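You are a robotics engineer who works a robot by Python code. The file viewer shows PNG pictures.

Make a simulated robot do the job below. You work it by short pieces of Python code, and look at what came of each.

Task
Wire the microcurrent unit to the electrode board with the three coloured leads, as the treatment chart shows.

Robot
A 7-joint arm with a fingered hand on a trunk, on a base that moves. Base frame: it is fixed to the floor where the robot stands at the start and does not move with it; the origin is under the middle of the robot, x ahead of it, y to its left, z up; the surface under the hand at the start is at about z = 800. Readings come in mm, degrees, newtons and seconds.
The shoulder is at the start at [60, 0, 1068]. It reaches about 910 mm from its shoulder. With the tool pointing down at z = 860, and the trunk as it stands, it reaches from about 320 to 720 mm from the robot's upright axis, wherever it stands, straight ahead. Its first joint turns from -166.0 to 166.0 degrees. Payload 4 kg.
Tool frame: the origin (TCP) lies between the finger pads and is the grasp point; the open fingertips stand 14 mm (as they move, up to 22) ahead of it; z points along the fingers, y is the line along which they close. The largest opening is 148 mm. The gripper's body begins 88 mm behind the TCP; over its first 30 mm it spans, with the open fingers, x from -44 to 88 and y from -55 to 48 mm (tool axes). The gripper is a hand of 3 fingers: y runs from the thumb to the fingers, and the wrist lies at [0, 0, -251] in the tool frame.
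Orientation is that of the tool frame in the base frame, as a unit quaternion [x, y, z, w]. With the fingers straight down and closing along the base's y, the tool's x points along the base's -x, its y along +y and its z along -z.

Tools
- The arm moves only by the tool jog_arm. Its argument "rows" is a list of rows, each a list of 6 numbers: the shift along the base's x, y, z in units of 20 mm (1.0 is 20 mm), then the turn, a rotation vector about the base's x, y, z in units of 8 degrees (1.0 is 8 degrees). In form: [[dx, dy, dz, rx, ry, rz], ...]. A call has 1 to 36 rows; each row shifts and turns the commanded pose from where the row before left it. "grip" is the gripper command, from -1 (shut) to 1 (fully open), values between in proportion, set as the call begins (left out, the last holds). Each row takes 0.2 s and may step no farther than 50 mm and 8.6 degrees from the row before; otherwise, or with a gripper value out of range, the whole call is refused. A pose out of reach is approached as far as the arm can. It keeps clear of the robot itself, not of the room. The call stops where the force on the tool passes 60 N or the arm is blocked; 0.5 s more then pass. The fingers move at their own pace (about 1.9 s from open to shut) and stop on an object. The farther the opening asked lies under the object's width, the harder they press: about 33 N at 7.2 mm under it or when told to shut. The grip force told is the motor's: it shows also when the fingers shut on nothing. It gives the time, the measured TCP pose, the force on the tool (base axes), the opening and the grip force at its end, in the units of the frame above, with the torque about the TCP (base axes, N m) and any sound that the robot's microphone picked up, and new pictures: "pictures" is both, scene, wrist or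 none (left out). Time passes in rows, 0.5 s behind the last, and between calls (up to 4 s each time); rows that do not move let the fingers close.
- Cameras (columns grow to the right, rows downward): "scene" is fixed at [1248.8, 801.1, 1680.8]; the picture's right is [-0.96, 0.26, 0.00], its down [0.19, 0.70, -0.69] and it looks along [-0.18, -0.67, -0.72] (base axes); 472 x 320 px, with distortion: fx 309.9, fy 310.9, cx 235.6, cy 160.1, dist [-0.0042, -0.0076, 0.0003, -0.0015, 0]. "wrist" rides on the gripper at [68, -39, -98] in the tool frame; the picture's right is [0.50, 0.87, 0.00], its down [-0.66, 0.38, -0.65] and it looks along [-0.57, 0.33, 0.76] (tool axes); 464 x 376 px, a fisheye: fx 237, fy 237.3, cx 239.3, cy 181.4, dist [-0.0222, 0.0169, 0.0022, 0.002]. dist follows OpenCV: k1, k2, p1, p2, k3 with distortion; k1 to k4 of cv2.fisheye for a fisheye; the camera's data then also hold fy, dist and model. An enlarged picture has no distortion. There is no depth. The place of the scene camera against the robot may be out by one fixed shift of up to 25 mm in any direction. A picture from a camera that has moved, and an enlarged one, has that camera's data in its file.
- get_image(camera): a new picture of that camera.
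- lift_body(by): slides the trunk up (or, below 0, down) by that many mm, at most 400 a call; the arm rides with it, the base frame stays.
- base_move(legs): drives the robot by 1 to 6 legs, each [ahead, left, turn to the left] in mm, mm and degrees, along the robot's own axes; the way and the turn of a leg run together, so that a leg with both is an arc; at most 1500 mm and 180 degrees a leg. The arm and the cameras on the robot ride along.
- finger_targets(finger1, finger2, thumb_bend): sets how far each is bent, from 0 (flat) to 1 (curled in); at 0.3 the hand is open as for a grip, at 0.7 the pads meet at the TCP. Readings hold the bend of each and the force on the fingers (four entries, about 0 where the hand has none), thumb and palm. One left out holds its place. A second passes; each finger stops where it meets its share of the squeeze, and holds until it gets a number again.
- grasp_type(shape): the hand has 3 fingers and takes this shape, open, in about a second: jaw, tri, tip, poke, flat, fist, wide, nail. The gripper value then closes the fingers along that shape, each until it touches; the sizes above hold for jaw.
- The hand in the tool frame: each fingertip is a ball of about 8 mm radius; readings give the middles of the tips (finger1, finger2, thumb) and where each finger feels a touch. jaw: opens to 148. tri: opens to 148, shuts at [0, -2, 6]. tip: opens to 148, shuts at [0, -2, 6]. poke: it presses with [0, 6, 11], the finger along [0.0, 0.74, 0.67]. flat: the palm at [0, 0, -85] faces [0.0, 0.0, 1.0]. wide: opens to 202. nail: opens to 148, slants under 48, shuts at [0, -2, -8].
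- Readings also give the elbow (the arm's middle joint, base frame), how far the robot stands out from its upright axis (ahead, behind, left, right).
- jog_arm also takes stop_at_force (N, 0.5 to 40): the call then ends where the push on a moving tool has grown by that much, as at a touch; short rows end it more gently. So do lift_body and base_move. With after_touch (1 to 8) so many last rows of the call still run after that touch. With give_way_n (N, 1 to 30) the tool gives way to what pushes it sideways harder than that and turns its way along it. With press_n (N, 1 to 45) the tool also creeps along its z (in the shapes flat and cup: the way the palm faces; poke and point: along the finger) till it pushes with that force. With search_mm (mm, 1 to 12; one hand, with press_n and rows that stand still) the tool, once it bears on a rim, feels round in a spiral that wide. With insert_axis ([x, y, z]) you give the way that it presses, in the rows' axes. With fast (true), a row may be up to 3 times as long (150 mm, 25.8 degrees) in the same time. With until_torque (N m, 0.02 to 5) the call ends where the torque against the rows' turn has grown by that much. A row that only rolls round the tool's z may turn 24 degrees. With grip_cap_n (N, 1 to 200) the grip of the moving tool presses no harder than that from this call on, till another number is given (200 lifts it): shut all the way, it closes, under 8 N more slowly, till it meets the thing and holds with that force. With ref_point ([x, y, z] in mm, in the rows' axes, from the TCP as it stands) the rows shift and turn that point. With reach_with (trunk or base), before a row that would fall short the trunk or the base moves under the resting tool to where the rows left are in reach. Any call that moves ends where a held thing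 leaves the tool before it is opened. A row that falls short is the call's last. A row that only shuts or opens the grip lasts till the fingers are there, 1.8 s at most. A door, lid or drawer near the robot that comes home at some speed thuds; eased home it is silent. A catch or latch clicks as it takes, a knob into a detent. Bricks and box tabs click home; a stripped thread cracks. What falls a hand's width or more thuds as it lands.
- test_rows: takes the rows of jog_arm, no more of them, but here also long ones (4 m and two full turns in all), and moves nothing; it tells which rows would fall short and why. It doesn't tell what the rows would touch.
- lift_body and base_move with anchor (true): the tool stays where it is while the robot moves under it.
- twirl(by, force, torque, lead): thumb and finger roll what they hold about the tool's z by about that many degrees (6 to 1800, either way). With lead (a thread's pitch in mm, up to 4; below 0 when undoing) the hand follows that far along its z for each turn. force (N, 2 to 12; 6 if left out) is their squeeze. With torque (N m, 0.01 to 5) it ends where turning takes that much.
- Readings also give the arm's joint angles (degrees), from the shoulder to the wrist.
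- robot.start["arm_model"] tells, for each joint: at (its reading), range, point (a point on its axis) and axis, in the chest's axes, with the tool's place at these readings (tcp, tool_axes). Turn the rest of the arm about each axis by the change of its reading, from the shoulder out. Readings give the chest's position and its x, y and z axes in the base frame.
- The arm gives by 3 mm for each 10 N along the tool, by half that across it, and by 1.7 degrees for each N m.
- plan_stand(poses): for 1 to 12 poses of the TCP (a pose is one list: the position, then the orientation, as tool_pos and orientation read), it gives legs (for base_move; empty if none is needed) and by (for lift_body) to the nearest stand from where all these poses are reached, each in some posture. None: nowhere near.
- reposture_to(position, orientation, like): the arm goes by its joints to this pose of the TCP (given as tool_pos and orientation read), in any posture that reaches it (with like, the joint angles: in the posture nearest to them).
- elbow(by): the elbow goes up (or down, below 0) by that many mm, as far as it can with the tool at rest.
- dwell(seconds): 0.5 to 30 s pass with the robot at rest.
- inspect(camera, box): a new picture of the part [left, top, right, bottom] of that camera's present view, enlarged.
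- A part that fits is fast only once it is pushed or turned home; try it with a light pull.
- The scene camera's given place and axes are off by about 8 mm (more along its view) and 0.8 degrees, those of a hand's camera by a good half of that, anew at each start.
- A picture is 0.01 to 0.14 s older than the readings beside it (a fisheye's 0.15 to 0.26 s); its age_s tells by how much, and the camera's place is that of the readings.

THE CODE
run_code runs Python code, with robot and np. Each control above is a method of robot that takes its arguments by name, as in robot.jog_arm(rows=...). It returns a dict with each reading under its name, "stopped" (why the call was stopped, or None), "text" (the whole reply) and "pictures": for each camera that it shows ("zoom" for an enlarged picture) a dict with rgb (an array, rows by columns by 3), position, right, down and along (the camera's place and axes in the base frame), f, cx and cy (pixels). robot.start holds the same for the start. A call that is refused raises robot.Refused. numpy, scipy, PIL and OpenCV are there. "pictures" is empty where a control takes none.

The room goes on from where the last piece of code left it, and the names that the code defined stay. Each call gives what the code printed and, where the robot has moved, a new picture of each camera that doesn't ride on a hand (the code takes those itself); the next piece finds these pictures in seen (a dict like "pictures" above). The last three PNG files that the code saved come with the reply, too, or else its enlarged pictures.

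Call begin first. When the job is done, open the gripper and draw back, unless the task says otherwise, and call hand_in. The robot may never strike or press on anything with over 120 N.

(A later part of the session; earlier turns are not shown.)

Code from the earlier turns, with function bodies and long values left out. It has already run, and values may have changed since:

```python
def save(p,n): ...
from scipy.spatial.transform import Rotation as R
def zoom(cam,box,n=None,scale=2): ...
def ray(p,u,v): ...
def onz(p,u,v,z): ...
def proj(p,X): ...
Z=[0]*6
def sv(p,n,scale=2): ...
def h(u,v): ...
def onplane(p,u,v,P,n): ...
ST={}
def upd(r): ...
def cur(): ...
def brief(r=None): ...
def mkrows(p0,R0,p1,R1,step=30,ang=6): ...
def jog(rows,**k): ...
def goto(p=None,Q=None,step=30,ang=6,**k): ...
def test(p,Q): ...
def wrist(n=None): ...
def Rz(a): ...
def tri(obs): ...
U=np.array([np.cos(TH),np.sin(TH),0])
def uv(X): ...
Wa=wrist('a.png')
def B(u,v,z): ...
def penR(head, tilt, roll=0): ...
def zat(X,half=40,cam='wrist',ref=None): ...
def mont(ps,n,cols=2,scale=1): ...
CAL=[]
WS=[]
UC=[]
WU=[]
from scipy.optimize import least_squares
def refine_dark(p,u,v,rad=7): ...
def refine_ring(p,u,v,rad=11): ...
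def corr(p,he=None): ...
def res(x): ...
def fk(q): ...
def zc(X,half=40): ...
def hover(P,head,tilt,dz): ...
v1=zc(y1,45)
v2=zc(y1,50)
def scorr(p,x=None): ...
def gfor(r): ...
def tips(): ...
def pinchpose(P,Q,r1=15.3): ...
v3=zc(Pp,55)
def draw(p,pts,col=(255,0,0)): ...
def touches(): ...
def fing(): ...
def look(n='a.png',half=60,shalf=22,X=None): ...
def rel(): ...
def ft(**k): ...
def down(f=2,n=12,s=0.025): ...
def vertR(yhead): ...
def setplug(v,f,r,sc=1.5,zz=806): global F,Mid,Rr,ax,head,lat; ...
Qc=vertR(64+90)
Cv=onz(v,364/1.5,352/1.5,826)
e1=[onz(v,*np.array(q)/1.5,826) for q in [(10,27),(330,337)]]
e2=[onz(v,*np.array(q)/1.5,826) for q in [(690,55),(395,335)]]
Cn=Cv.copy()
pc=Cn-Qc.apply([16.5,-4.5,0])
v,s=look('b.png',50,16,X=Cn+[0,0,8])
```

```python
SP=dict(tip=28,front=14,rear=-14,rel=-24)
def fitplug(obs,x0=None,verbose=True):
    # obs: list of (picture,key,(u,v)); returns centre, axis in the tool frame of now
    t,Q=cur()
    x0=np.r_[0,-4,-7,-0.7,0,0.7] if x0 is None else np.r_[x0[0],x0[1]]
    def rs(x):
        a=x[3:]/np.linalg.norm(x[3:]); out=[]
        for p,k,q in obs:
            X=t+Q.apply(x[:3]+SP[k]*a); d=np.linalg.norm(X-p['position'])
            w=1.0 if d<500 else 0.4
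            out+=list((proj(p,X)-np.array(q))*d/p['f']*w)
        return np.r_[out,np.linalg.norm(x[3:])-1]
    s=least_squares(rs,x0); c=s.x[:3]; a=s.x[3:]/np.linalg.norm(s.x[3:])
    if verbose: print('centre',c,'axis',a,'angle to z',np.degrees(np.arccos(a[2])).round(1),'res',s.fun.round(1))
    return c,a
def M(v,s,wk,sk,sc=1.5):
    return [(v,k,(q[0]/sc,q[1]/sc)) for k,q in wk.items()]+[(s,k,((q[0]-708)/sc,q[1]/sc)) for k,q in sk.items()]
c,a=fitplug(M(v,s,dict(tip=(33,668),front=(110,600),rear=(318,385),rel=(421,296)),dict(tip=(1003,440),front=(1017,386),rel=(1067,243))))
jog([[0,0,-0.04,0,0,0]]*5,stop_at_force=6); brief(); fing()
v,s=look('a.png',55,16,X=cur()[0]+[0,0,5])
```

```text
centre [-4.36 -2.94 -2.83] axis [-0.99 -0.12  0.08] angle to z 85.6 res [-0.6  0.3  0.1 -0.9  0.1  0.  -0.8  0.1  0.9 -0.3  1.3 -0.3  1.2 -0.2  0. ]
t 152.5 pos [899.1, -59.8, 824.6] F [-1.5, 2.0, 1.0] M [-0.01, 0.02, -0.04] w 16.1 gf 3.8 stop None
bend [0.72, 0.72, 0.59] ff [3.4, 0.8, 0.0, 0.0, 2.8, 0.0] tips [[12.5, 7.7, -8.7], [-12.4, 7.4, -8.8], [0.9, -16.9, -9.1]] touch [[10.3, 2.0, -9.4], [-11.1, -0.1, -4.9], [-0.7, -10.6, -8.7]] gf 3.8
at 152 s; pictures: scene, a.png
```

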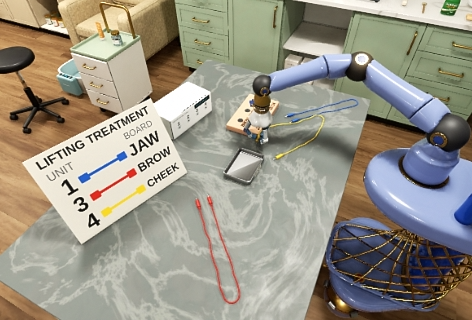

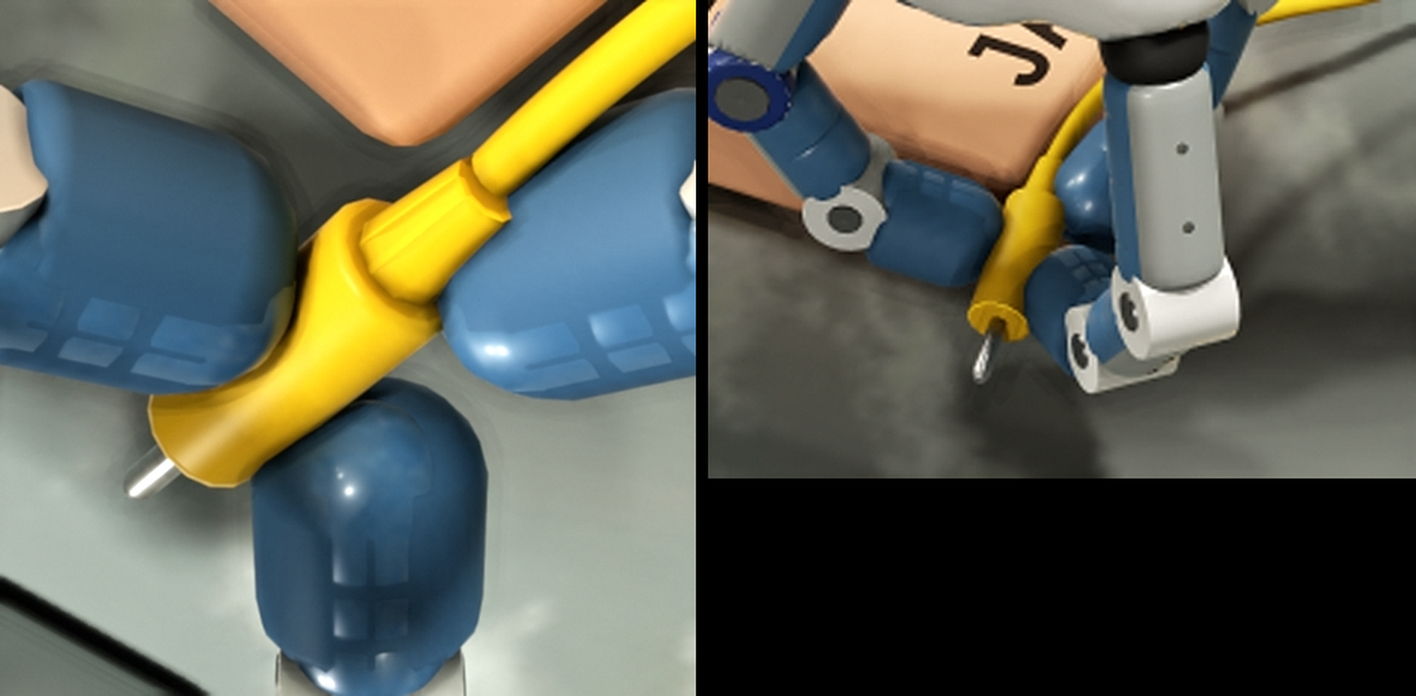

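```python
def tray_(p,u,v,zt):
    t,Q=p['tcp']; o,d=ray(p,u,v); o=Q.inv().apply(o-t); d=Q.inv().apply(d); return o+d*(zt-o[2])/d[2]
for zt in (-2,-6): print('corner',zt,tray_(v,402/1.5,146/1.5,zt),tray_(v,600/1.5,2/1.5,zt),tray_(v,215/1.5,2/1.5,zt))
for nm,q,zt in [('rel',(486,190),-11),('rear',(400,262),-10),('front',(200,443),-4),('tip',(131,491),-2),('cable',(690,15),-12)]: print(nm,tray_(v,q[0]/1.5,q[1]/1.5,zt))
t,Q=cur(); print(Q.inv().apply(v['position']-t), Q.inv().apply(ST['contact_force']))
upd(robot.dwell(seconds=1)); print(ST['text'])
```

```text
corner -2 [18.66 -4.9  -2.  ] [35.38  0.77 -2.  ] [ 22.28 -21.89  -2.  ]
corner -6 [20.9  -6.32 -6.  ] [36.87 -0.9  -6.  ] [ 24.36 -22.55  -6.  ]
rel [ 23.52  -1.37 -11.  ]
rear [ 14.65  -2.81 -10.  ]
front [-14.79  -5.06  -4.  ]
tip [-25.4   -7.07  -2.  ]
cable [ 41.12   1.83 -12.  ]
[ 68.49 -36.39 -90.93] [-1.15  2.22 -1.01]
time: 153.5
tool_pos: [899.1, -59.8, 824.7]
orientation: [-0.531, 0.847, -0.002, 0.001]
contact_force: [-0.7, 0.7, 1.4]
mean force: [-1.04, 0.71, 0.64]
moment: [-0.03, 0.01, -0.03]
grip_width: 15.3
grip_force: 3.3
shape: nail
bend: [0.72, 0.72, 0.59]
finger forces: [3.8, 0.8, 0.0, 0.0, 2.8, 0.0]
fingertips: [[11.8, 6.9, -8.6], [-13.3, 6.0, -8.2], [0.9, -16.9, -9.1]]
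touch: [[10.5, 2.3, -8.0], [-10.9, -0.3, -5.7], [-0.5, -10.9, -7.5]]
joint angles: [27.9, 73.8, 64.8, 67.0, -64.4, 74.3, -163.0]
elbow: [588.5, 21.0, 1145.7]
trunk travel left (down, up): [-502.0, 88.0]
robot x, y, heading: [395.2, 355.9, -40.4]
stands out: [730.0, 338.0, 329.0, 325.0]
chest position: [395.0, 353.3, 1066.9]
chest axes: [[0.7585, -0.6516, 0.0], [0.6516, 0.7585, 0.0], [0.0, 0.0, 1.0]]
at 153 s; pictures: scene
```

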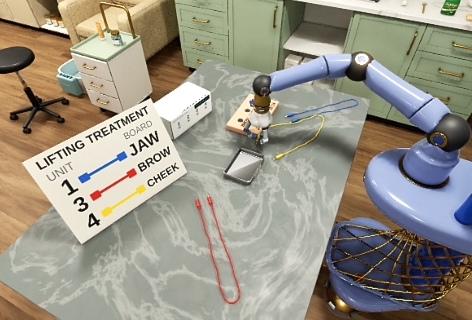

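```python
for p in CAL+UC+[v1,v2,v3]:
    pass
print([np.round(p['tcp'][1].inv().apply(p['position']-p['tcp'][0]),1).tolist() for p in CAL+UC])
goto(cur()[0]+[0,0,14],None,step=4); fing()
upd(robot.elbow(by=70)); print(ST['joint angles'],ST['elbow']); fing()
Qc=vertR(76+90)
pc=Cn-Qc.apply([15.5,-2.5,0])
goto([pc[0],pc[1],836],Qc,step=3,ang=3); brief(); print(ST['joint angles'])
upd(robot.dwell(seconds=0.5))
v,s=look('a.png',55,16,X=cur()[0]+[0,0,5])
```

```text
[[67.4, -40.5, -95.8], [68.6, -41.0, -96.4], [66.2, -39.5, -96.1], [68.2, -38.8, -96.4], [67.8, -37.8, -98.7], [66.6, -39.7, -98.1], [69.9, -38.5, -97.7], [69.7, -39.5, -98.5]]
goto err [ 1.3 -1.6 -1.9] 0.0
bend [0.72, 0.72, 0.59] ff [3.3, 1.1, 0.0, 0.0, 3.6, 0.0] tips [[12.6, 5.7, -8.0], [-12.8, 6.5, -8.7], [0.9, -16.9, -9.1]] touch [[8.9, 1.3, -8.3], [-10.0, -0.1, -5.7], [-0.5, -9.7, -6.5]] gf 3.3
[20.7, 63.1, 44.1, 66.8, -42.9, 65.6, -171.1] [612.2, 50.0, 1194.3]
bend [0.72, 0.72, 0.59] ff [3.3, 1.1, 0.0, 0.1, 3.5, 0.0] tips [[12.6, 5.7, -8.0], [-11.1, 7.0, -9.0], [0.9, -16.9, -9.1]] touch [[8.7, 0.6, -8.1], [-9.5, 0.2, -5.3], [1.1, -9.9, -7.3]] gf 3.6
t 157.0 pos [897.8, -62.5, 836.2] F [0.5, 1.0, 0.2] M [0.02, 0.0, -0.02] w 13.8 gf 5.2 stop None
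[30.4, 78.9, 76.0, 66.7, -74.1, 81.8, -172.7]
at 158 s; pictures: scene, a.png
```

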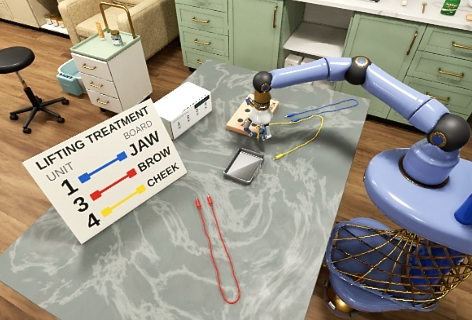

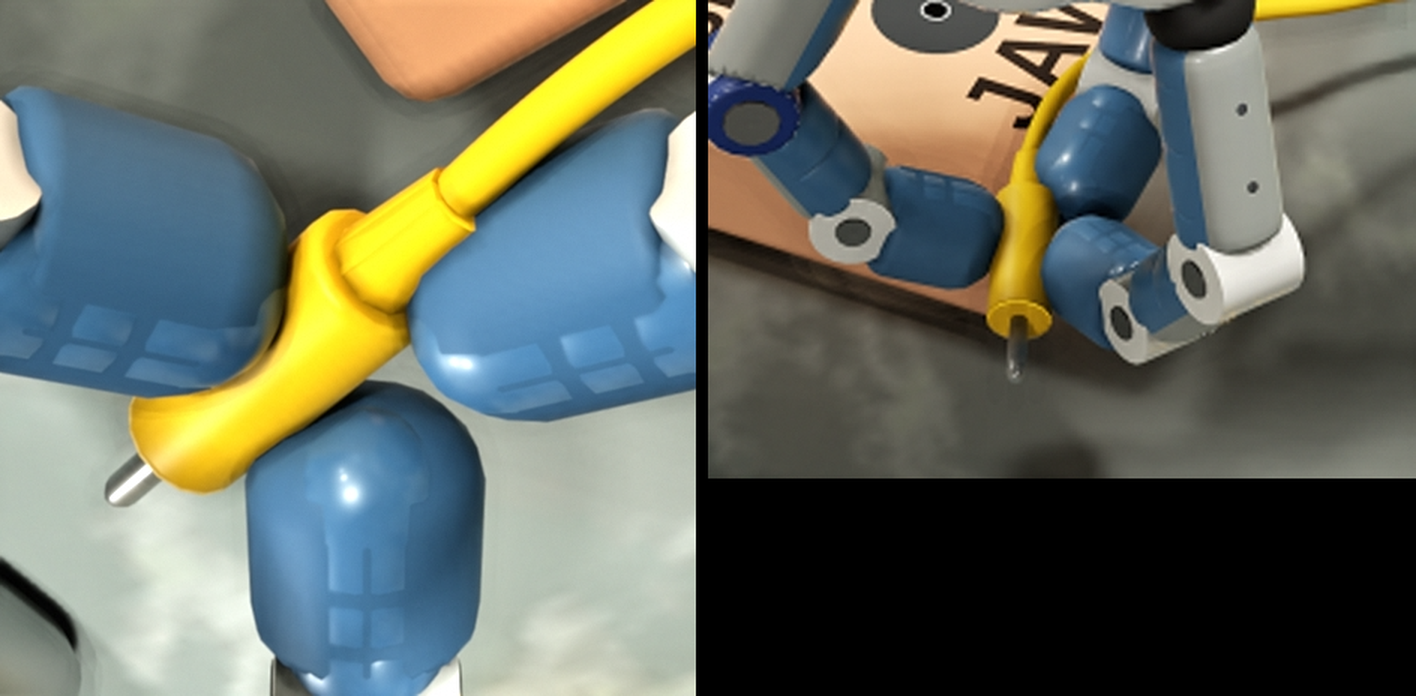

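```python
allp=CAL+UC+[Wa if False else WS[0]]+WS+WU
cp=np.mean([p['tcp'][1].inv().apply(p['position']-p['tcp'][0]) for p in allp],0)
def camR(p): return R.from_matrix(np.c_[p['right'],p['down'],p['along']])
cr=R.concatenate([p['tcp'][1].inv()*camR(p) for p in allp]); print(cp,cr.mean().as_matrix().T,np.degrees((cr*cr.mean().inv()).magnitude()))
CP=np.array([68,-39.2,-97.6]); CR=cr.mean()
def posefrom(p):
    Q=camR(p)*CR.inv(); return np.array(p['position'])-Q.apply(CP),Q
def wrist(n=None):
    p=robot.get_image(camera='wrist')['pictures']['wrist']; p['tcp']=posefrom(p); ST['pp']=p['tcp']
    if n: sv(p,n)
    return p
def cur():
    if 'pp' not in ST: wrist()
    return ST['pp'][0].copy(),ST['pp'][1]
L=[]
for i in range(4):
    upd(robot.dwell(seconds=0.5)); L.append(np.r_[cur()[0],ST['tool_pos']])
print(np.array(L))
```

```text
[ 68.   -39.48 -97.14] [[ 0.5   0.87  0.  ]
 [-0.66  0.38 -0.65]
 [-0.57  0.33  0.76]] [0.13 0.11 0.08 0.11 0.2  0.17 0.19 0.13 0.13 0.13 0.11 0.08 0.11 0.2  0.17 0.19 0.13]
[[897.   -61.84 834.94 897.9  -62.3  836.3 ]
 [897.   -61.84 834.95 897.9  -62.3  836.3 ]
 [897.   -61.84 834.94 897.9  -62.3  836.3 ]
 [897.   -61.84 834.95 897.9  -62.3  836.3 ]]
at 160 s; pictures: scene
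```

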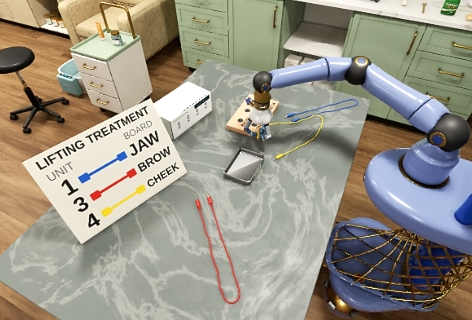

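```python
def fine(p,Q,tol=0.35,n=3,step=5,ang=3,**k):
    for i in range(n):
        p1,Q1=cur()
        if np.linalg.norm(p1-p)<tol and np.degrees((Q*Q1.inv()).magnitude())<0.3: break
        r=jog(mkrows(p1,Q1,p,Q,step,ang)+[Z],**k)
        if r['stopped']: break
    return cur()[0]-p
def intool(X):
    t,Q=cur(); return Q.inv().apply(X-t)
v['tcp']=posefrom(robot.get_image(camera='wrist')['pictures']['wrist'])
print(onz(v,420/1.5,100/1.5,826),Cn)
print(fine(np.r_[pc[:2],831],Qc)); print(intool(Cn))
for i in range(3):
    jog([[0,0,-0.05,0,0,0]]*3+[Z,Z],stop_at_force=5); print(cur()[0],cur()[1].inv().apply(ST['mean force']) if 'mean force' in ST else ST['contact_force']); fing()
    if ST['stopped']: break
v,s=look('a.png',55,16,X=cur()[0]+[0,0,5])
```

```text
[895.07 -78.51 826.  ] [896.18 -76.36 829.4 ]
[-0.96 -0.03  0.65]
[15.23 -3.48  2.22]
[897.58 -61.86 828.84] [-0.59  0.2   0.05]
bend [0.73, 0.73, 0.59] ff [4.1, 1.5, 0.0, 0.0, 4.5, 0.0] tips [[11.0, 6.2, -10.3], [-9.9, 6.0, -9.6], [-0.7, -16.0, -8.5]] touch [[9.9, 1.4, -8.1], [-9.9, 0.0, -7.6], [0.5, -9.6, -6.9]] gf 5.3
[897.04 -60.95 826.35] [-0.42 -0.39 -1.14]
bend [0.73, 0.73, 0.59] ff [4.3, 1.3, 0.1, 0.0, 5.0, 0.0] tips [[11.0, 6.2, -10.3], [-9.9, 6.0, -9.6], [-0.7, -16.0, -8.5]] touch [[8.7, 1.2, -8.2], [-9.8, 0.4, -6.8], [-0.8, -10.2, -6.9]] gf 5.2
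[896.6  -59.87 823.61] [-0.    0.88 -3.13]
bend [0.73, 0.72, 0.59] ff [5.4, 1.5, 0.1, 0.0, 5.8, 0.1] tips [[10.8, 6.6, -10.5], [-9.9, 6.0, -9.6], [-0.7, -16.0, -8.5]] touch [[7.6, 1.2, -9.6], [-9.2, 0.1, -4.4], [-1.2, -9.9, -6.2]] gf 5.1
at 165 s; pictures: scene, a.png
```

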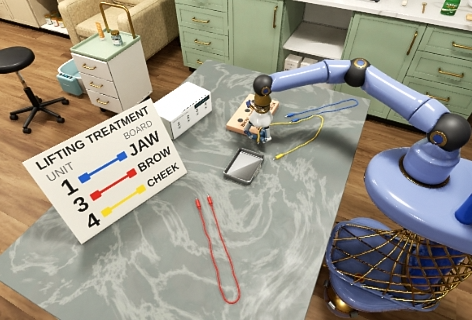

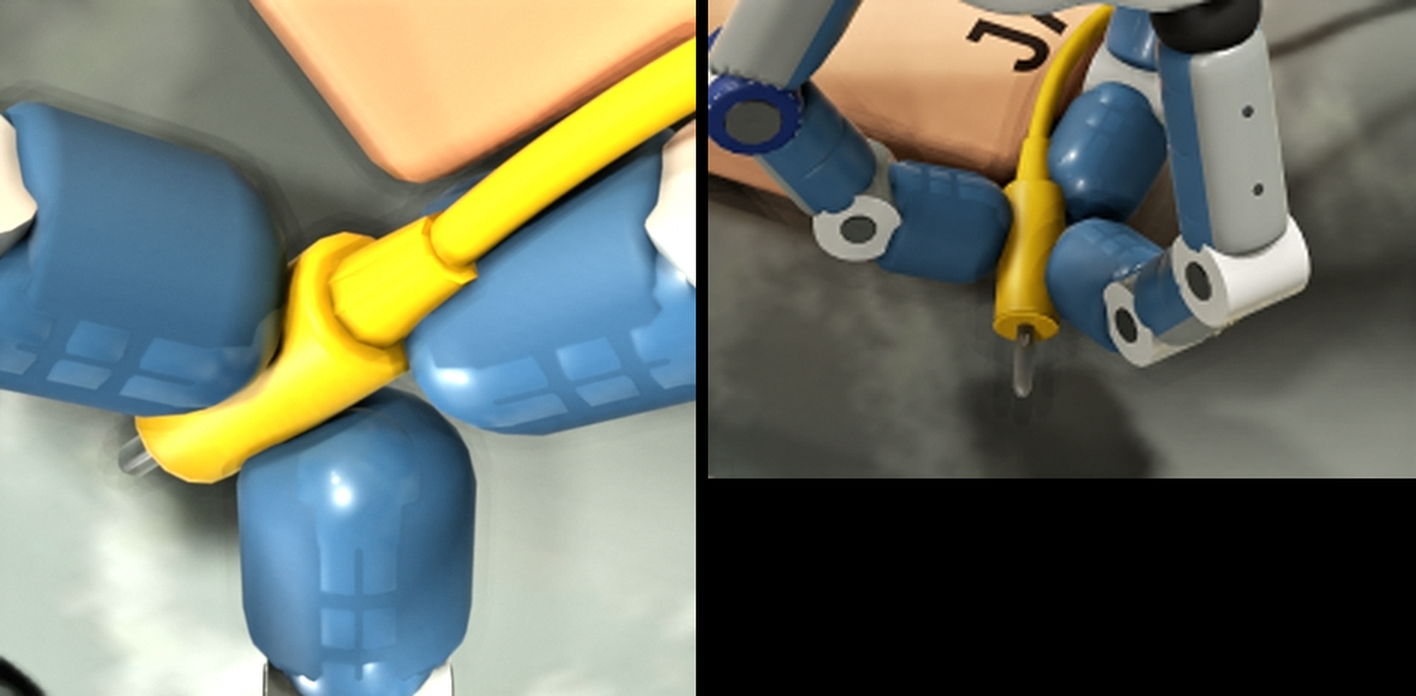

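```python
for i in range(2):
    jog([[0,0,-0.05,0,0,0]]*2+[Z,Z],stop_at_force=5); print(cur()[0],cur()[1].inv().apply(ST['mean force']) if 'mean force' in ST else ST['contact_force']); fing()
    if ST['stopped']: break
v,s=look('a.png',55,16,X=cur()[0]+[0,0,5])
```

```text
[895.78 -60.67 822.7 ] [ 0.05  0.28 -3.08]
bend [0.73, 0.72, 0.59] ff [5.4, 2.3, 0.0, 0.0, 6.4, 0.0] tips [[10.0, 6.4, -9.9], [-12.1, 5.8, -8.2], [-0.7, -16.0, -8.5]] touch [[7.9, 2.1, -10.0], [-8.8, 0.0, -3.5], [-2.0, -10.4, -5.6]] gf 4.9
[896.02 -59.07 818.88] [-1.09  1.   -1.66]
bend [0.73, 0.72, 0.59] ff [4.3, 2.6, 0.0, 0.0, 5.5, 0.0] tips [[9.8, 6.3, -8.7], [-12.8, 5.8, -8.2], [-0.7, -16.0, -8.5]] touch [[8.4, 1.9, -9.9], [-8.8, 0.4, -3.2], [-1.9, -9.4, -5.4]] gf 5.2
at 167 s; pictures: scene, a.png
```

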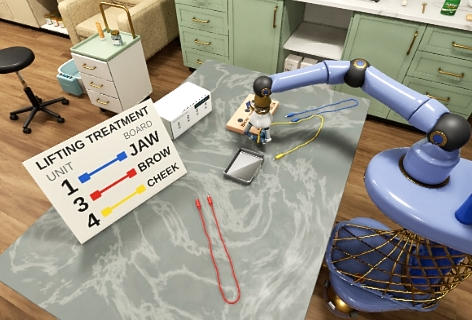

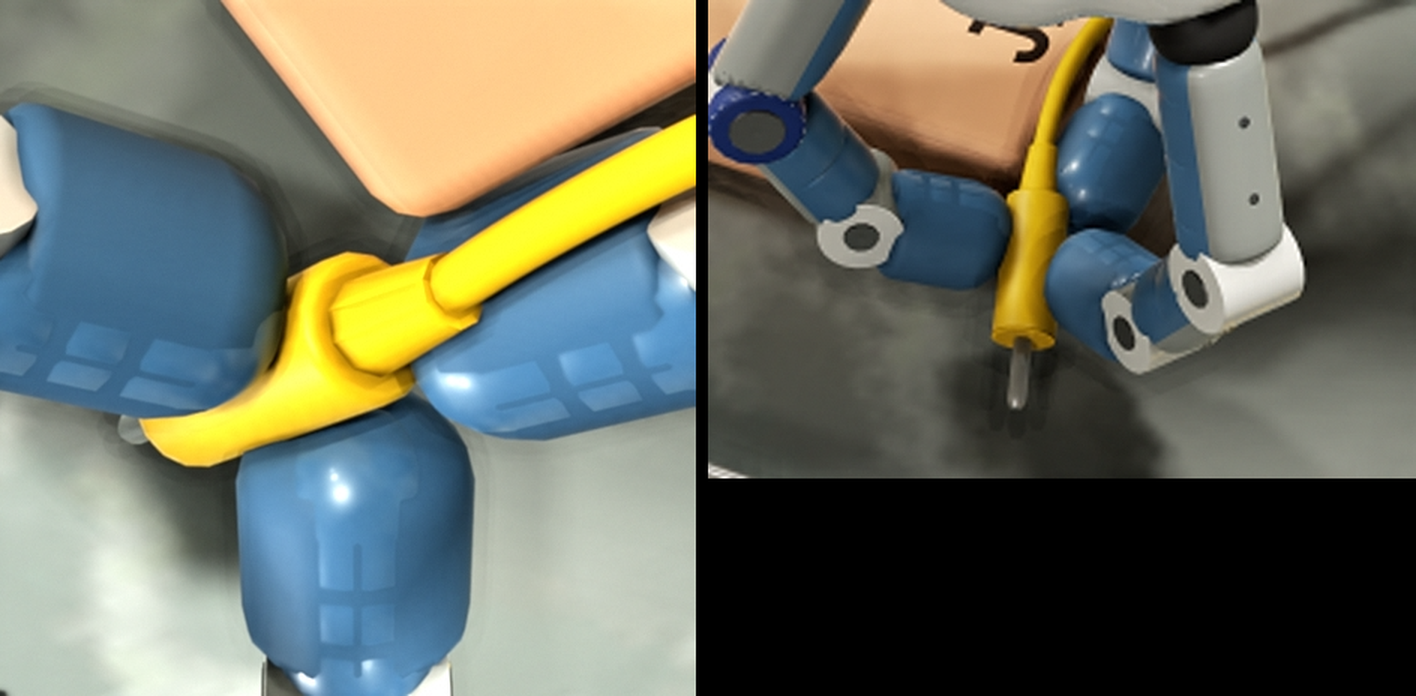

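```python
c,a=fitplug(M(v,s,dict(tip=(128,432),rear=(347,318),rel=(456,285)),dict(tip=(1017,406),front=(1023,334),rear=(1036,197),rel=(1042,146))))
print(intool(Cn))
jog([[0,0,-0.05,0,0,0]]*3+[Z,Z],stop_at_force=5); print(cur()[0],cur()[1].inv().apply(ST['mean force']) if 'mean force' in ST else ST['contact_force']); fing()
v,s=look('a.png',55,16,X=cur()[0]+[0,0,5])
```

```text
centre [-5.39 -4.03 -1.81] axis [-0.89 -0.14  0.44] angle to z 64.0 res [-0.9 -0.4  0.6 -0.1 -1.5 -0.4  1.2 -0.4  1.2 -0.3  1.3 -0.5  1.2 -0.4 -0. ]
[ 16.7   -4.44 -10.55]
[896.51 -60.77 815.19] [-0.51  0.56 -0.94]
bend [0.73, 0.73, 0.59] ff [3.3, 2.4, 0.0, 0.0, 4.8, 0.0] tips [[11.2, 6.9, -8.4], [-11.6, 5.4, -9.2], [-0.7, -16.0, -8.5]] touch [[8.5, 1.1, -9.3], [-8.6, -0.4, -2.0], [-2.1, -10.4, -5.6]] gf 4.6
at 169 s; pictures: scene, a.png
```

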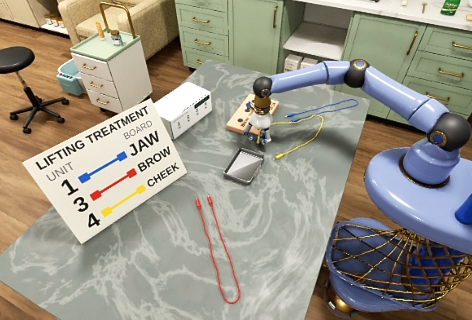

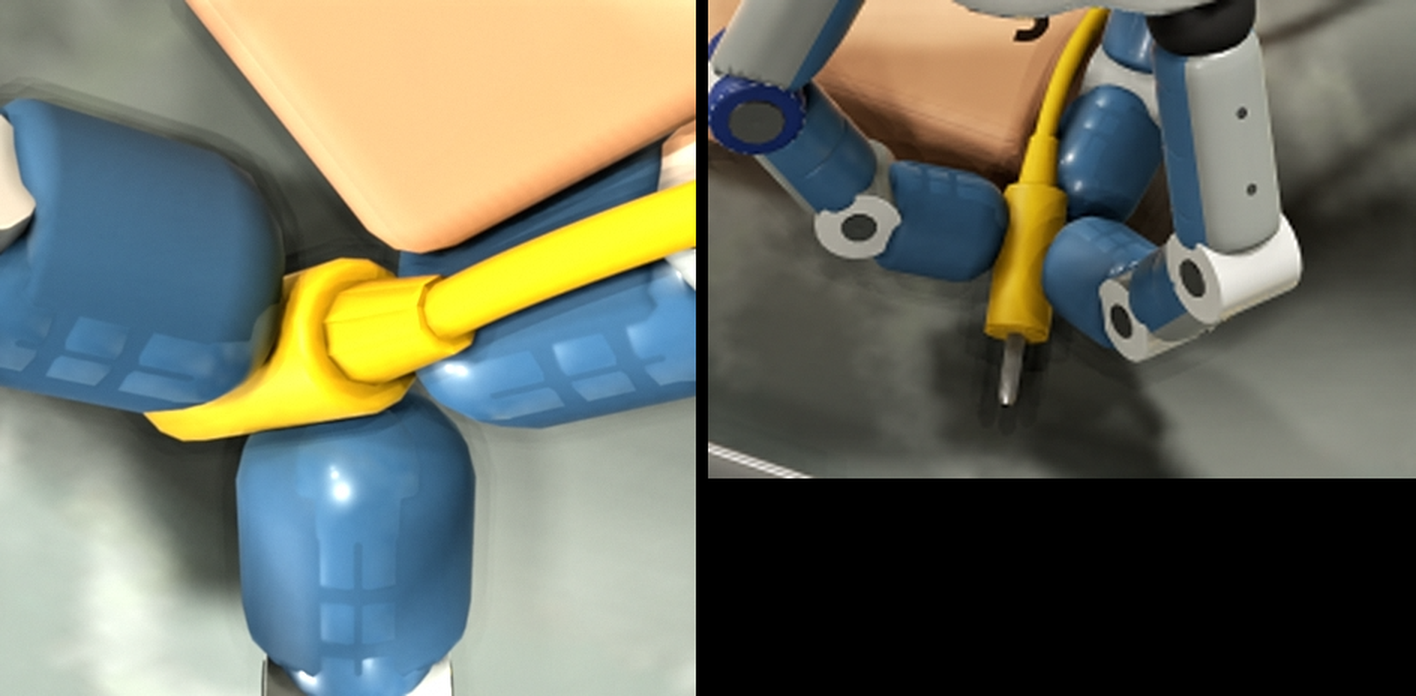

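```python
def tf(): return cur()[1].inv().apply(ST['mean force'] if 'mean force' in ST else ST['contact_force'])
for i in range(3):
    jog([[0,0,-0.05,0,0,0]]*2+[Z,Z],stop_at_force=7); print(cur()[0],tf()); fing()
    if ST['stopped']: break
v,s=look('a.png',55,16,X=cur()[0]+[0,0,5])
```

```text
[896.93 -61.02 812.93] [ 0.01  0.19 -0.87]
bend [0.73, 0.73, 0.59] ff [4.0, 2.5, 0.0, 0.0, 5.1, 0.1] tips [[8.3, 7.5, -9.0], [-9.1, 6.7, -8.9], [-0.4, -16.8, -7.9]] touch [[6.8, 2.4, -8.8], [-7.4, 1.2, -2.2], [-1.9, -9.6, -7.1]] gf 4.7
[897.41 -60.56 810.74] [-0.05  0.68 -1.45]
bend [0.73, 0.73, 0.59] ff [3.9, 2.7, 0.0, 0.0, 5.1, 0.0] tips [[8.3, 7.5, -9.0], [-9.1, 6.7, -8.9], [0.0, -14.9, -8.0]] touch [[5.9, 2.0, -10.1], [-7.1, 1.3, -3.7], [-1.2, -10.0, -7.2]] gf 5.4
[895.87 -60.7  809.64] [ 0.28  0.23 -1.81]
bend [0.73, 0.73, 0.59] ff [3.8, 2.7, 0.1, 0.0, 5.3, 0.1] tips [[9.0, 6.4, -8.2], [-9.1, 6.7, -8.9], [0.0, -14.9, -8.0]] touch [[8.1, 2.4, -10.0], [-6.2, 1.2, -4.8], [-0.7, -9.7, -8.6]] gf 4.9
at 172 s; pictures: scene, a.png
```

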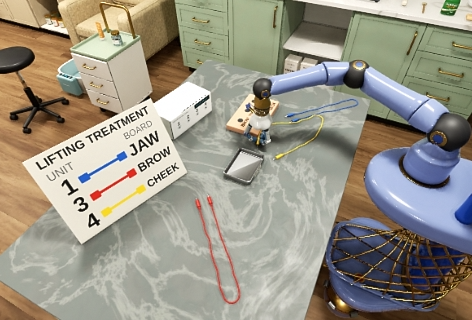

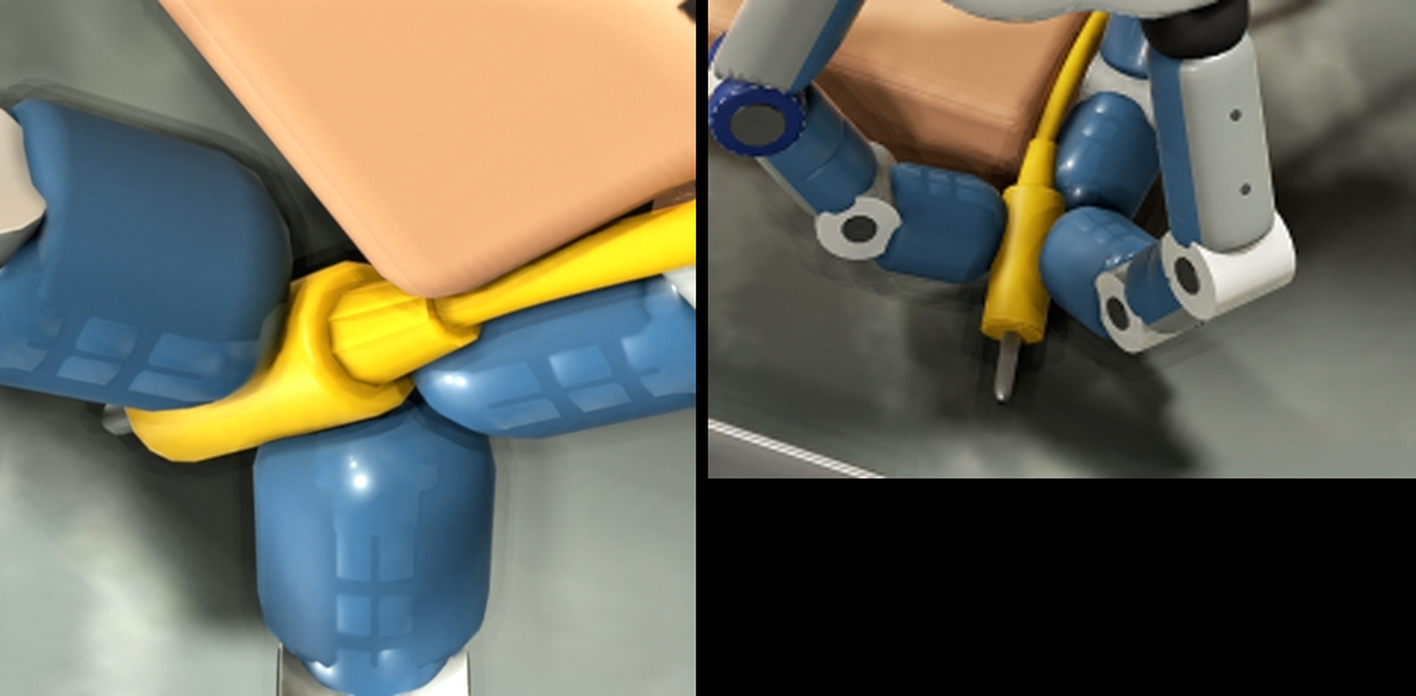

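```python
c,a=fitplug(M(v,s,dict(tip=(112,420),rear=(345,320),rel=(452,312)),dict(tip=(1002,398),front=(1011,330),rear=(1032,196),rel=(1044,143))))
Qc=cur()[1]
jog([list(np.r_[Qc.apply([-2,0,0])/20+[0,0,0.15],0,0,0])]+[[0,0,0.3,0,0,0]]*8); fing()
Qw=vertR(-40.7-8+90)
goto(B(670,490,865),vertR(20+90),step=8,ang=5)
goto(B(670,490,850),Qw,step=8,ang=5); upd(robot.jog_arm(rows=[Z,Z])); brief(); fing(); print(ST['joint angles'])
v,s=look('a.png',55,16,X=cur()[0]+[0,0,-3])
```

```text
centre [-6.67 -4.31 -0.82] axis [-0.87 -0.19  0.46] angle to z 62.6 res [-1.  -0.6  0.4  0.6 -1.4 -1.   1.3 -0.2  1.4 -0.4  1.5 -0.7  1.1 -0.5  0. ]
bend [0.73, 0.73, 0.59] ff [3.5, 2.8, 0.0, 0.0, 5.1, 0.0] tips [[9.0, 6.4, -8.2], [-9.1, 6.7, -8.9], [0.0, -14.9, -8.0]] touch [[7.1, 1.6, -8.8], [-5.7, 0.6, -4.4], [-1.2, -9.4, -7.2]] gf 5.0
t 181.0 pos [828.6, -64.2, 849.4] F [-0.1, -0.4, 0.1] M [-0.04, 0.01, 0.0] w 11.5 gf 5.3 stop None
bend [0.73, 0.73, 0.59] ff [3.4, 2.7, 0.0, 0.0, 4.9, 0.0] tips [[9.2, 6.4, -10.1], [-9.1, 6.7, -8.9], [0.0, -14.9, -8.0]] touch [[7.6, 2.2, -8.6], [-6.0, 0.9, -3.2], [-0.9, -9.8, -7.5]] gf 5.3
[40.6, 67.8, 68.1, 82.6, -64.1, 73.2, -47.9]
at 181 s; pictures: scene, a.png
```

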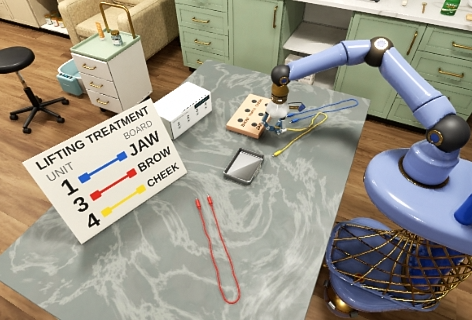

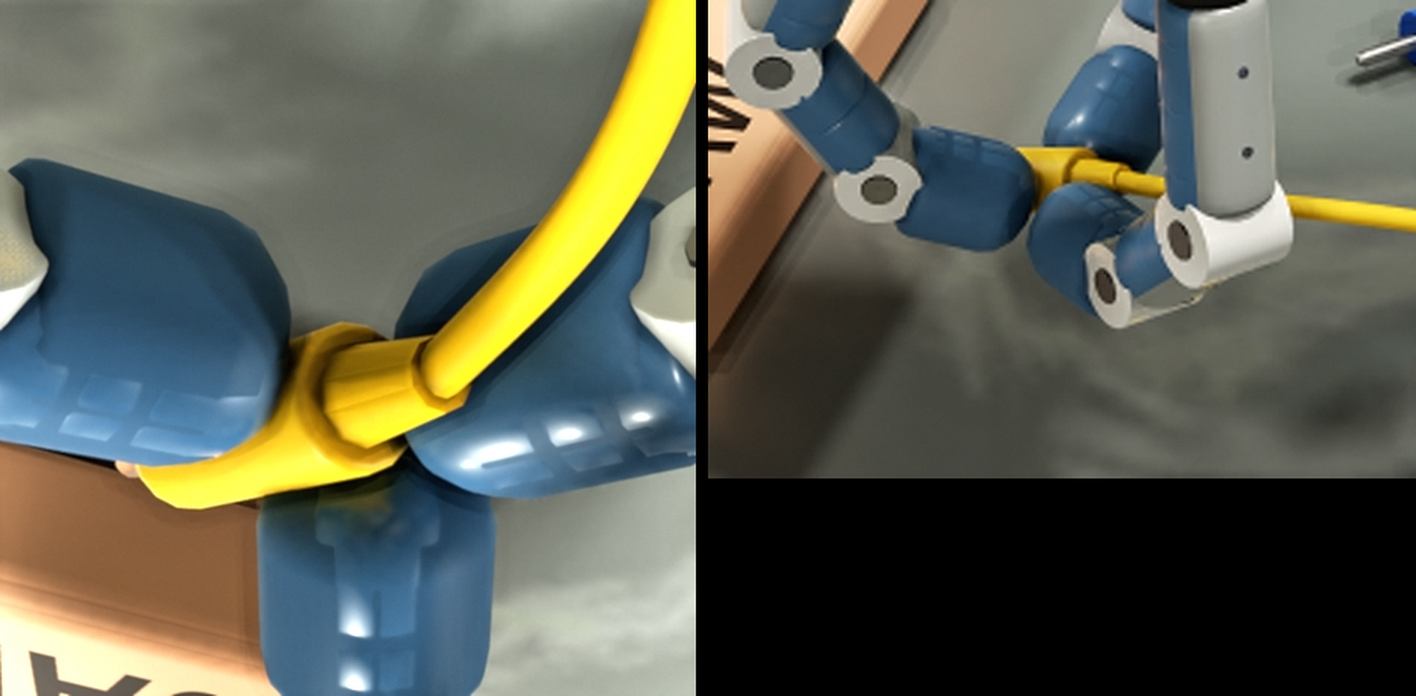

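```python
tipT=c+28*a
pw=B(723,490,820)-Qw.apply(tipT); print(uv(pw))
goto(np.r_[pw[:2]-4*U[:2],pw[2]+2],Qw,step=5); print(fine(pw,Qw))
r=jog([list(np.r_[U*0.8/20,0,0,0])]*10+[Z,Z],stop_at_force=1.5); print(uv(cur()[0]),tf()); fing()
r=jog([list(np.r_[U*1/20+[0,0,0.8/20],0,0,0])]*4+[Z,Z],stop_at_force=6); print(uv(cur()[0]),tf()); fing()
v,s=look('a.png',55,16,X=cur()[0]+[0,0,-3])
```

```text
[693.69 503.83 832.08]
[ 2.09  0.14 -1.17]
STOPPED: stopped in row 10: the force on the tool changed by as much as was asked; the commanded pose now lies on the row's line, as far along as the tool got
[700.26 502.41 831.34] [ 0.53 -0.6   0.1 ]
bend [0.73, 0.73, 0.59] ff [3.5, 4.2, 0.1, 0.0, 6.3, 0.0] tips [[8.6, 7.8, -9.1], [-9.1, 6.7, -8.9], [0.0, -14.9, -8.0]] touch [[6.6, 1.8, -9.1], [-6.1, 0.9, -3.6], [-1.5, -9.1, -5.7]] gf 4.9
[703.84 504.53 834.65] [ 2.76 -0.03 -0.58]
bend [0.73, 0.73, 0.59] ff [3.7, 4.2, 0.1, 0.0, 7.6, 0.0] tips [[8.0, 7.0, -9.0], [-9.1, 6.7, -8.9], [0.0, -14.9, -8.0]] touch [[4.9, 3.2, -8.7], [-6.3, 0.4, -2.7], [-3.4, -9.7, -4.8]] gf 4.7
at 191 s; pictures: scene, a.png
```

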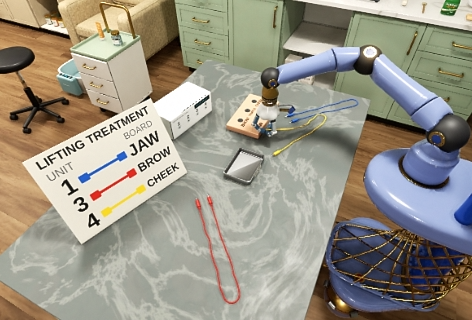

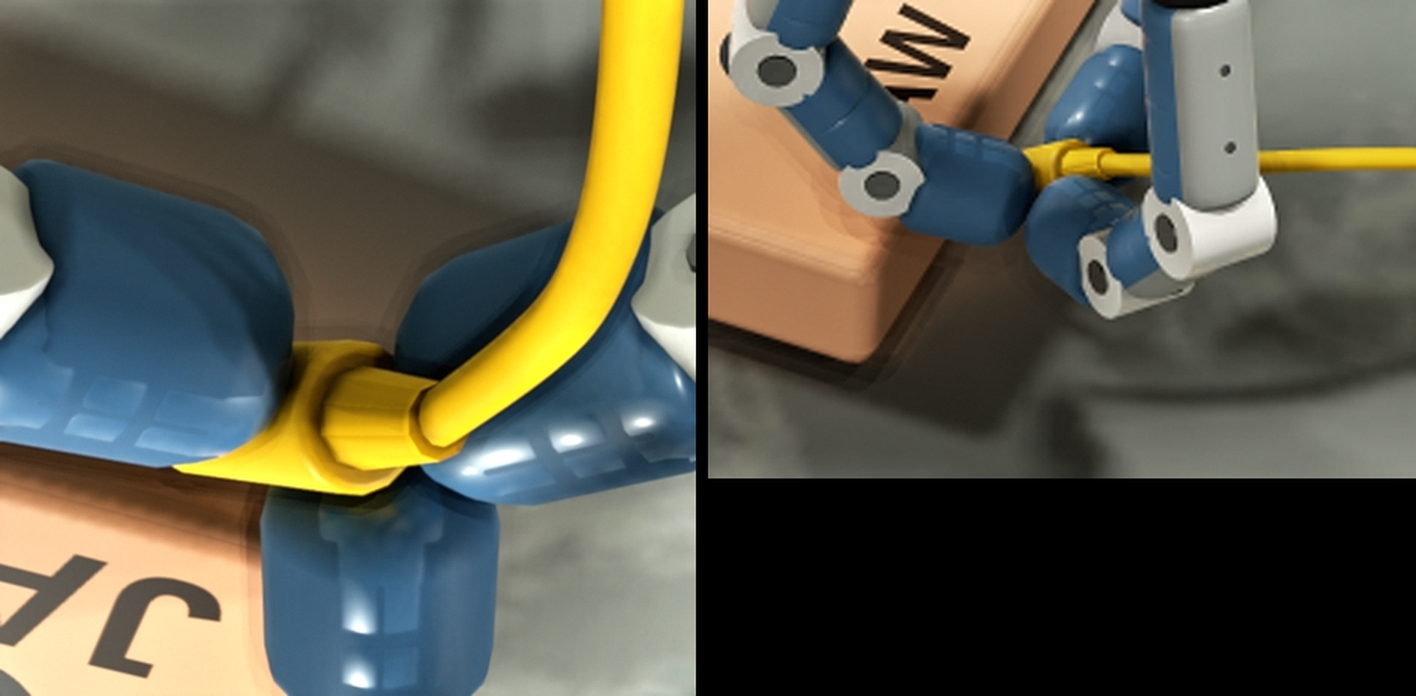

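```python
jog([list(np.r_[-U*2/20,0,0,0])]*4); fing()
Qx=vertR(49-10+90)
goto(B(660,480,865),vertR(0+90),step=8,ang=5)
goto(B(640,470,850),Qx,step=8,ang=5); upd(robot.jog_arm(rows=[Z,Z])); brief(); fing(); print(ST['joint angles'])
v,s=look('a.png',55,16,X=cur()[0]+[0,0,-3]); sv(wrist(),'b.png')
```

```text
bend [0.73, 0.73, 0.59] ff [2.2, 3.5, 0.0, 0.0, 5.3, 0.0] tips [[8.2, 6.7, -9.2], [-9.1, 6.7, -8.9], [0.0, -14.9, -8.0]] touch [[5.2, 1.9, -8.9], [-5.8, 0.8, -2.7], [-0.8, -9.0, -7.1]] gf 4.1
t 199.3 pos [792.9, -62.6, 849.1] F [1.0, 0.4, -0.5] M [-0.02, -0.01, 0.02] w 11.5 gf 4.6 stop None
bend [0.73, 0.73, 0.59] ff [2.7, 3.8, 0.1, 0.0, 5.8, 0.0] tips [[8.2, 6.7, -9.2], [-9.1, 6.7, -8.9], [0.0, -14.9, -8.0]] touch [[5.8, 2.0, -9.7], [-6.1, 0.8, -3.9], [-2.3, -8.3, -7.1]] gf 4.6
[49.1, 72.1, 76.9, 90.5, -71.8, 77.5, -132.1]
at 199 s; pictures: scene, a.png, b.png
```

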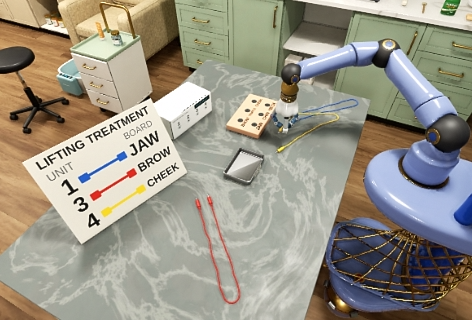

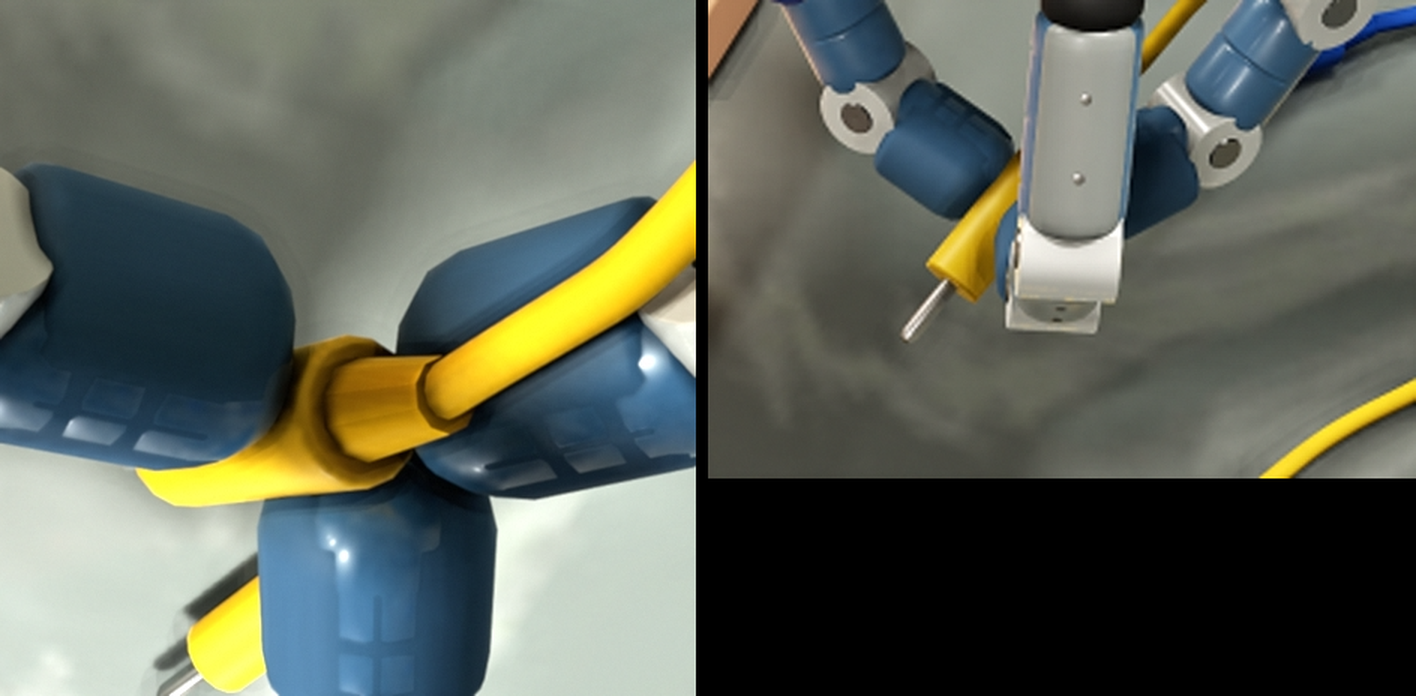

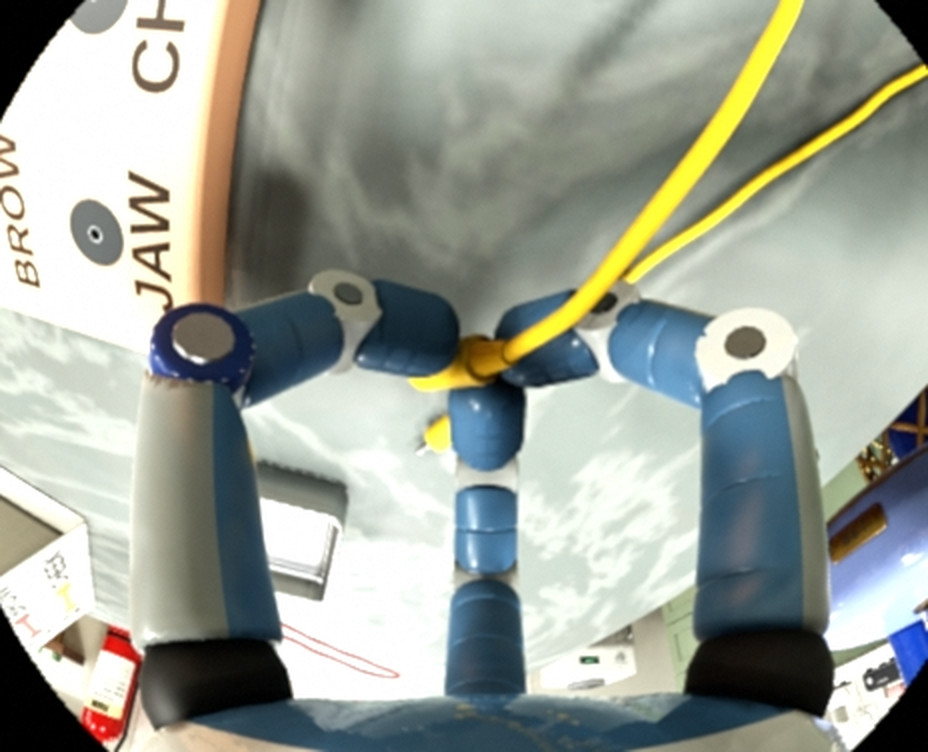

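```python
c,a=fitplug(M(v,s,dict(rear=(350,408),rel=(447,393)),dict(tip=(905,341),front=(952,282))),x0=(c,a))
def rot_to(u_,w_):
    k=np.cross(u_,w_); return R.from_rotvec(k/np.linalg.norm(k)*np.arctan2(np.linalg.norm(k),np.dot(u_,w_)))
t,Q=cur(); Qu=rot_to(Q.apply(a),[0,0,-1])*Q
print(uv(Qu.apply([0,0,1])))
# lowest points of the hand against the pin's tip
def handpts(nail=True):
    P=[]
    for az in (30,150,270):
        e=np.array([np.cos(np.radians(az)),np.sin(np.radians(az)),0])
        for r_,z_,rad in ([(13,-8,9),(38,-10,11),(56,-40,13),(38,-90,14)] if nail else [(13,6,10),(31,-11,11),(47,-41,13),(38,-90,14)]):
            P.append((e*r_+[0,0,z_],rad))
    return P
for f_ in (1,0.8,0.6):
    Qt=R.from_rotvec(rot_to(Q.apply(a),[0,0,-1]).as_rotvec()*f_)*Q
    zt=Qt.apply(c+28*a)[2]; print(f_,np.round([Qt.apply(p)[2]-rad-zt for p,rad in handpts()],0),np.round(Qt.apply([0,0,-251])[2]-zt))
```

```text
centre [-9.62 -3.28  1.98] axis [-0.82 -0.29  0.49] angle to z 60.8 res [ 0.4 -0.  -0.4  0.  -0.3 -0.3  0.2  0.2 -0. ]
[-0.44 -0.75 -0.49]
1 [ 44.  64.  92. 100.  25.  10.  13.  46.  29.  21.  28.  57.] 160.0
0.8 [ 42.  60.  91. 110.  26.  13.  22.  63.  29.  22.  36.  72.] 202.0
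0.6 [ 38.  52.  85. 114.  26.  16.  31.  77.  28.  23.  41.  84.] 235.0
at 199 s; pictures: none, as the robot has not moved
```

```python
Qt=R.from_rotvec(rot_to(Q.apply(a),[0,0,-1]).as_rotvec()*0.88)*Q
Qt=Rz(8)*Qt
spot=B(545,620,799.4)
tipT=c+28*a
pt=spot+[0,0,40]-Qt.apply(tipT)
test(pt,Qt)
```

```text
every row is in reach
fingertips at the last pose, as now bent (base frame): [[809.0, 114.0, 891.0], [816.0, 125.0, 878.0], [826.0, 103.0, 878.0]]
at 199 s; pictures: scene
```

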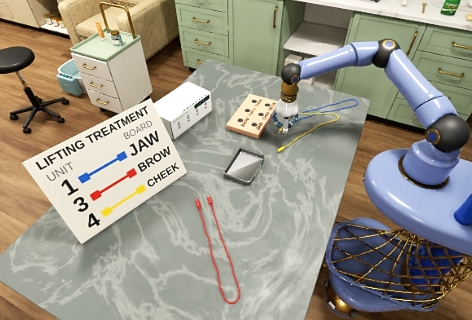

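```python
goto(cur()[0]+[0,0,25],None,step=8)
goto(pt,Qt,step=10,ang=3); print(ST['joint angles'],ST['elbow']); fing()
goto(pt-[0,0,30],Qt,step=6); upd(robot.jog_arm(rows=[Z,Z])); fing()
v,s=look('a.png',55,24,X=cur()[0]+[0,0,-5])
```

```text
goto err [-0.03  2.64  0.15] 0.14
[-3.9, 65.4, 44.1, 76.9, -57.6, 110.0, -118.8] [713.4, 144.4, 1181.7]
bend [0.73, 0.73, 0.59] ff [3.3, 3.4, 0.1, 0.0, 5.4, 0.0] tips [[9.3, 7.3, -9.1], [-9.1, 6.7, -8.9], [0.0, -14.9, -8.0]] touch [[6.6, 2.3, -10.1], [-6.0, 1.3, -4.7], [-1.2, -10.3, -8.0]] gf 4.7
bend [0.73, 0.74, 0.59] ff [3.4, 3.4, 0.1, 0.0, 5.4, 0.1] tips [[9.3, 7.3, -9.1], [-9.1, 6.7, -8.9], [0.0, -14.9, -8.0]] touch [[5.9, 1.7, -10.0], [-5.6, 0.9, -5.0], [-1.3, -9.9, -8.2]] gf 5.0
at 207 s; pictures: scene, a.png
```

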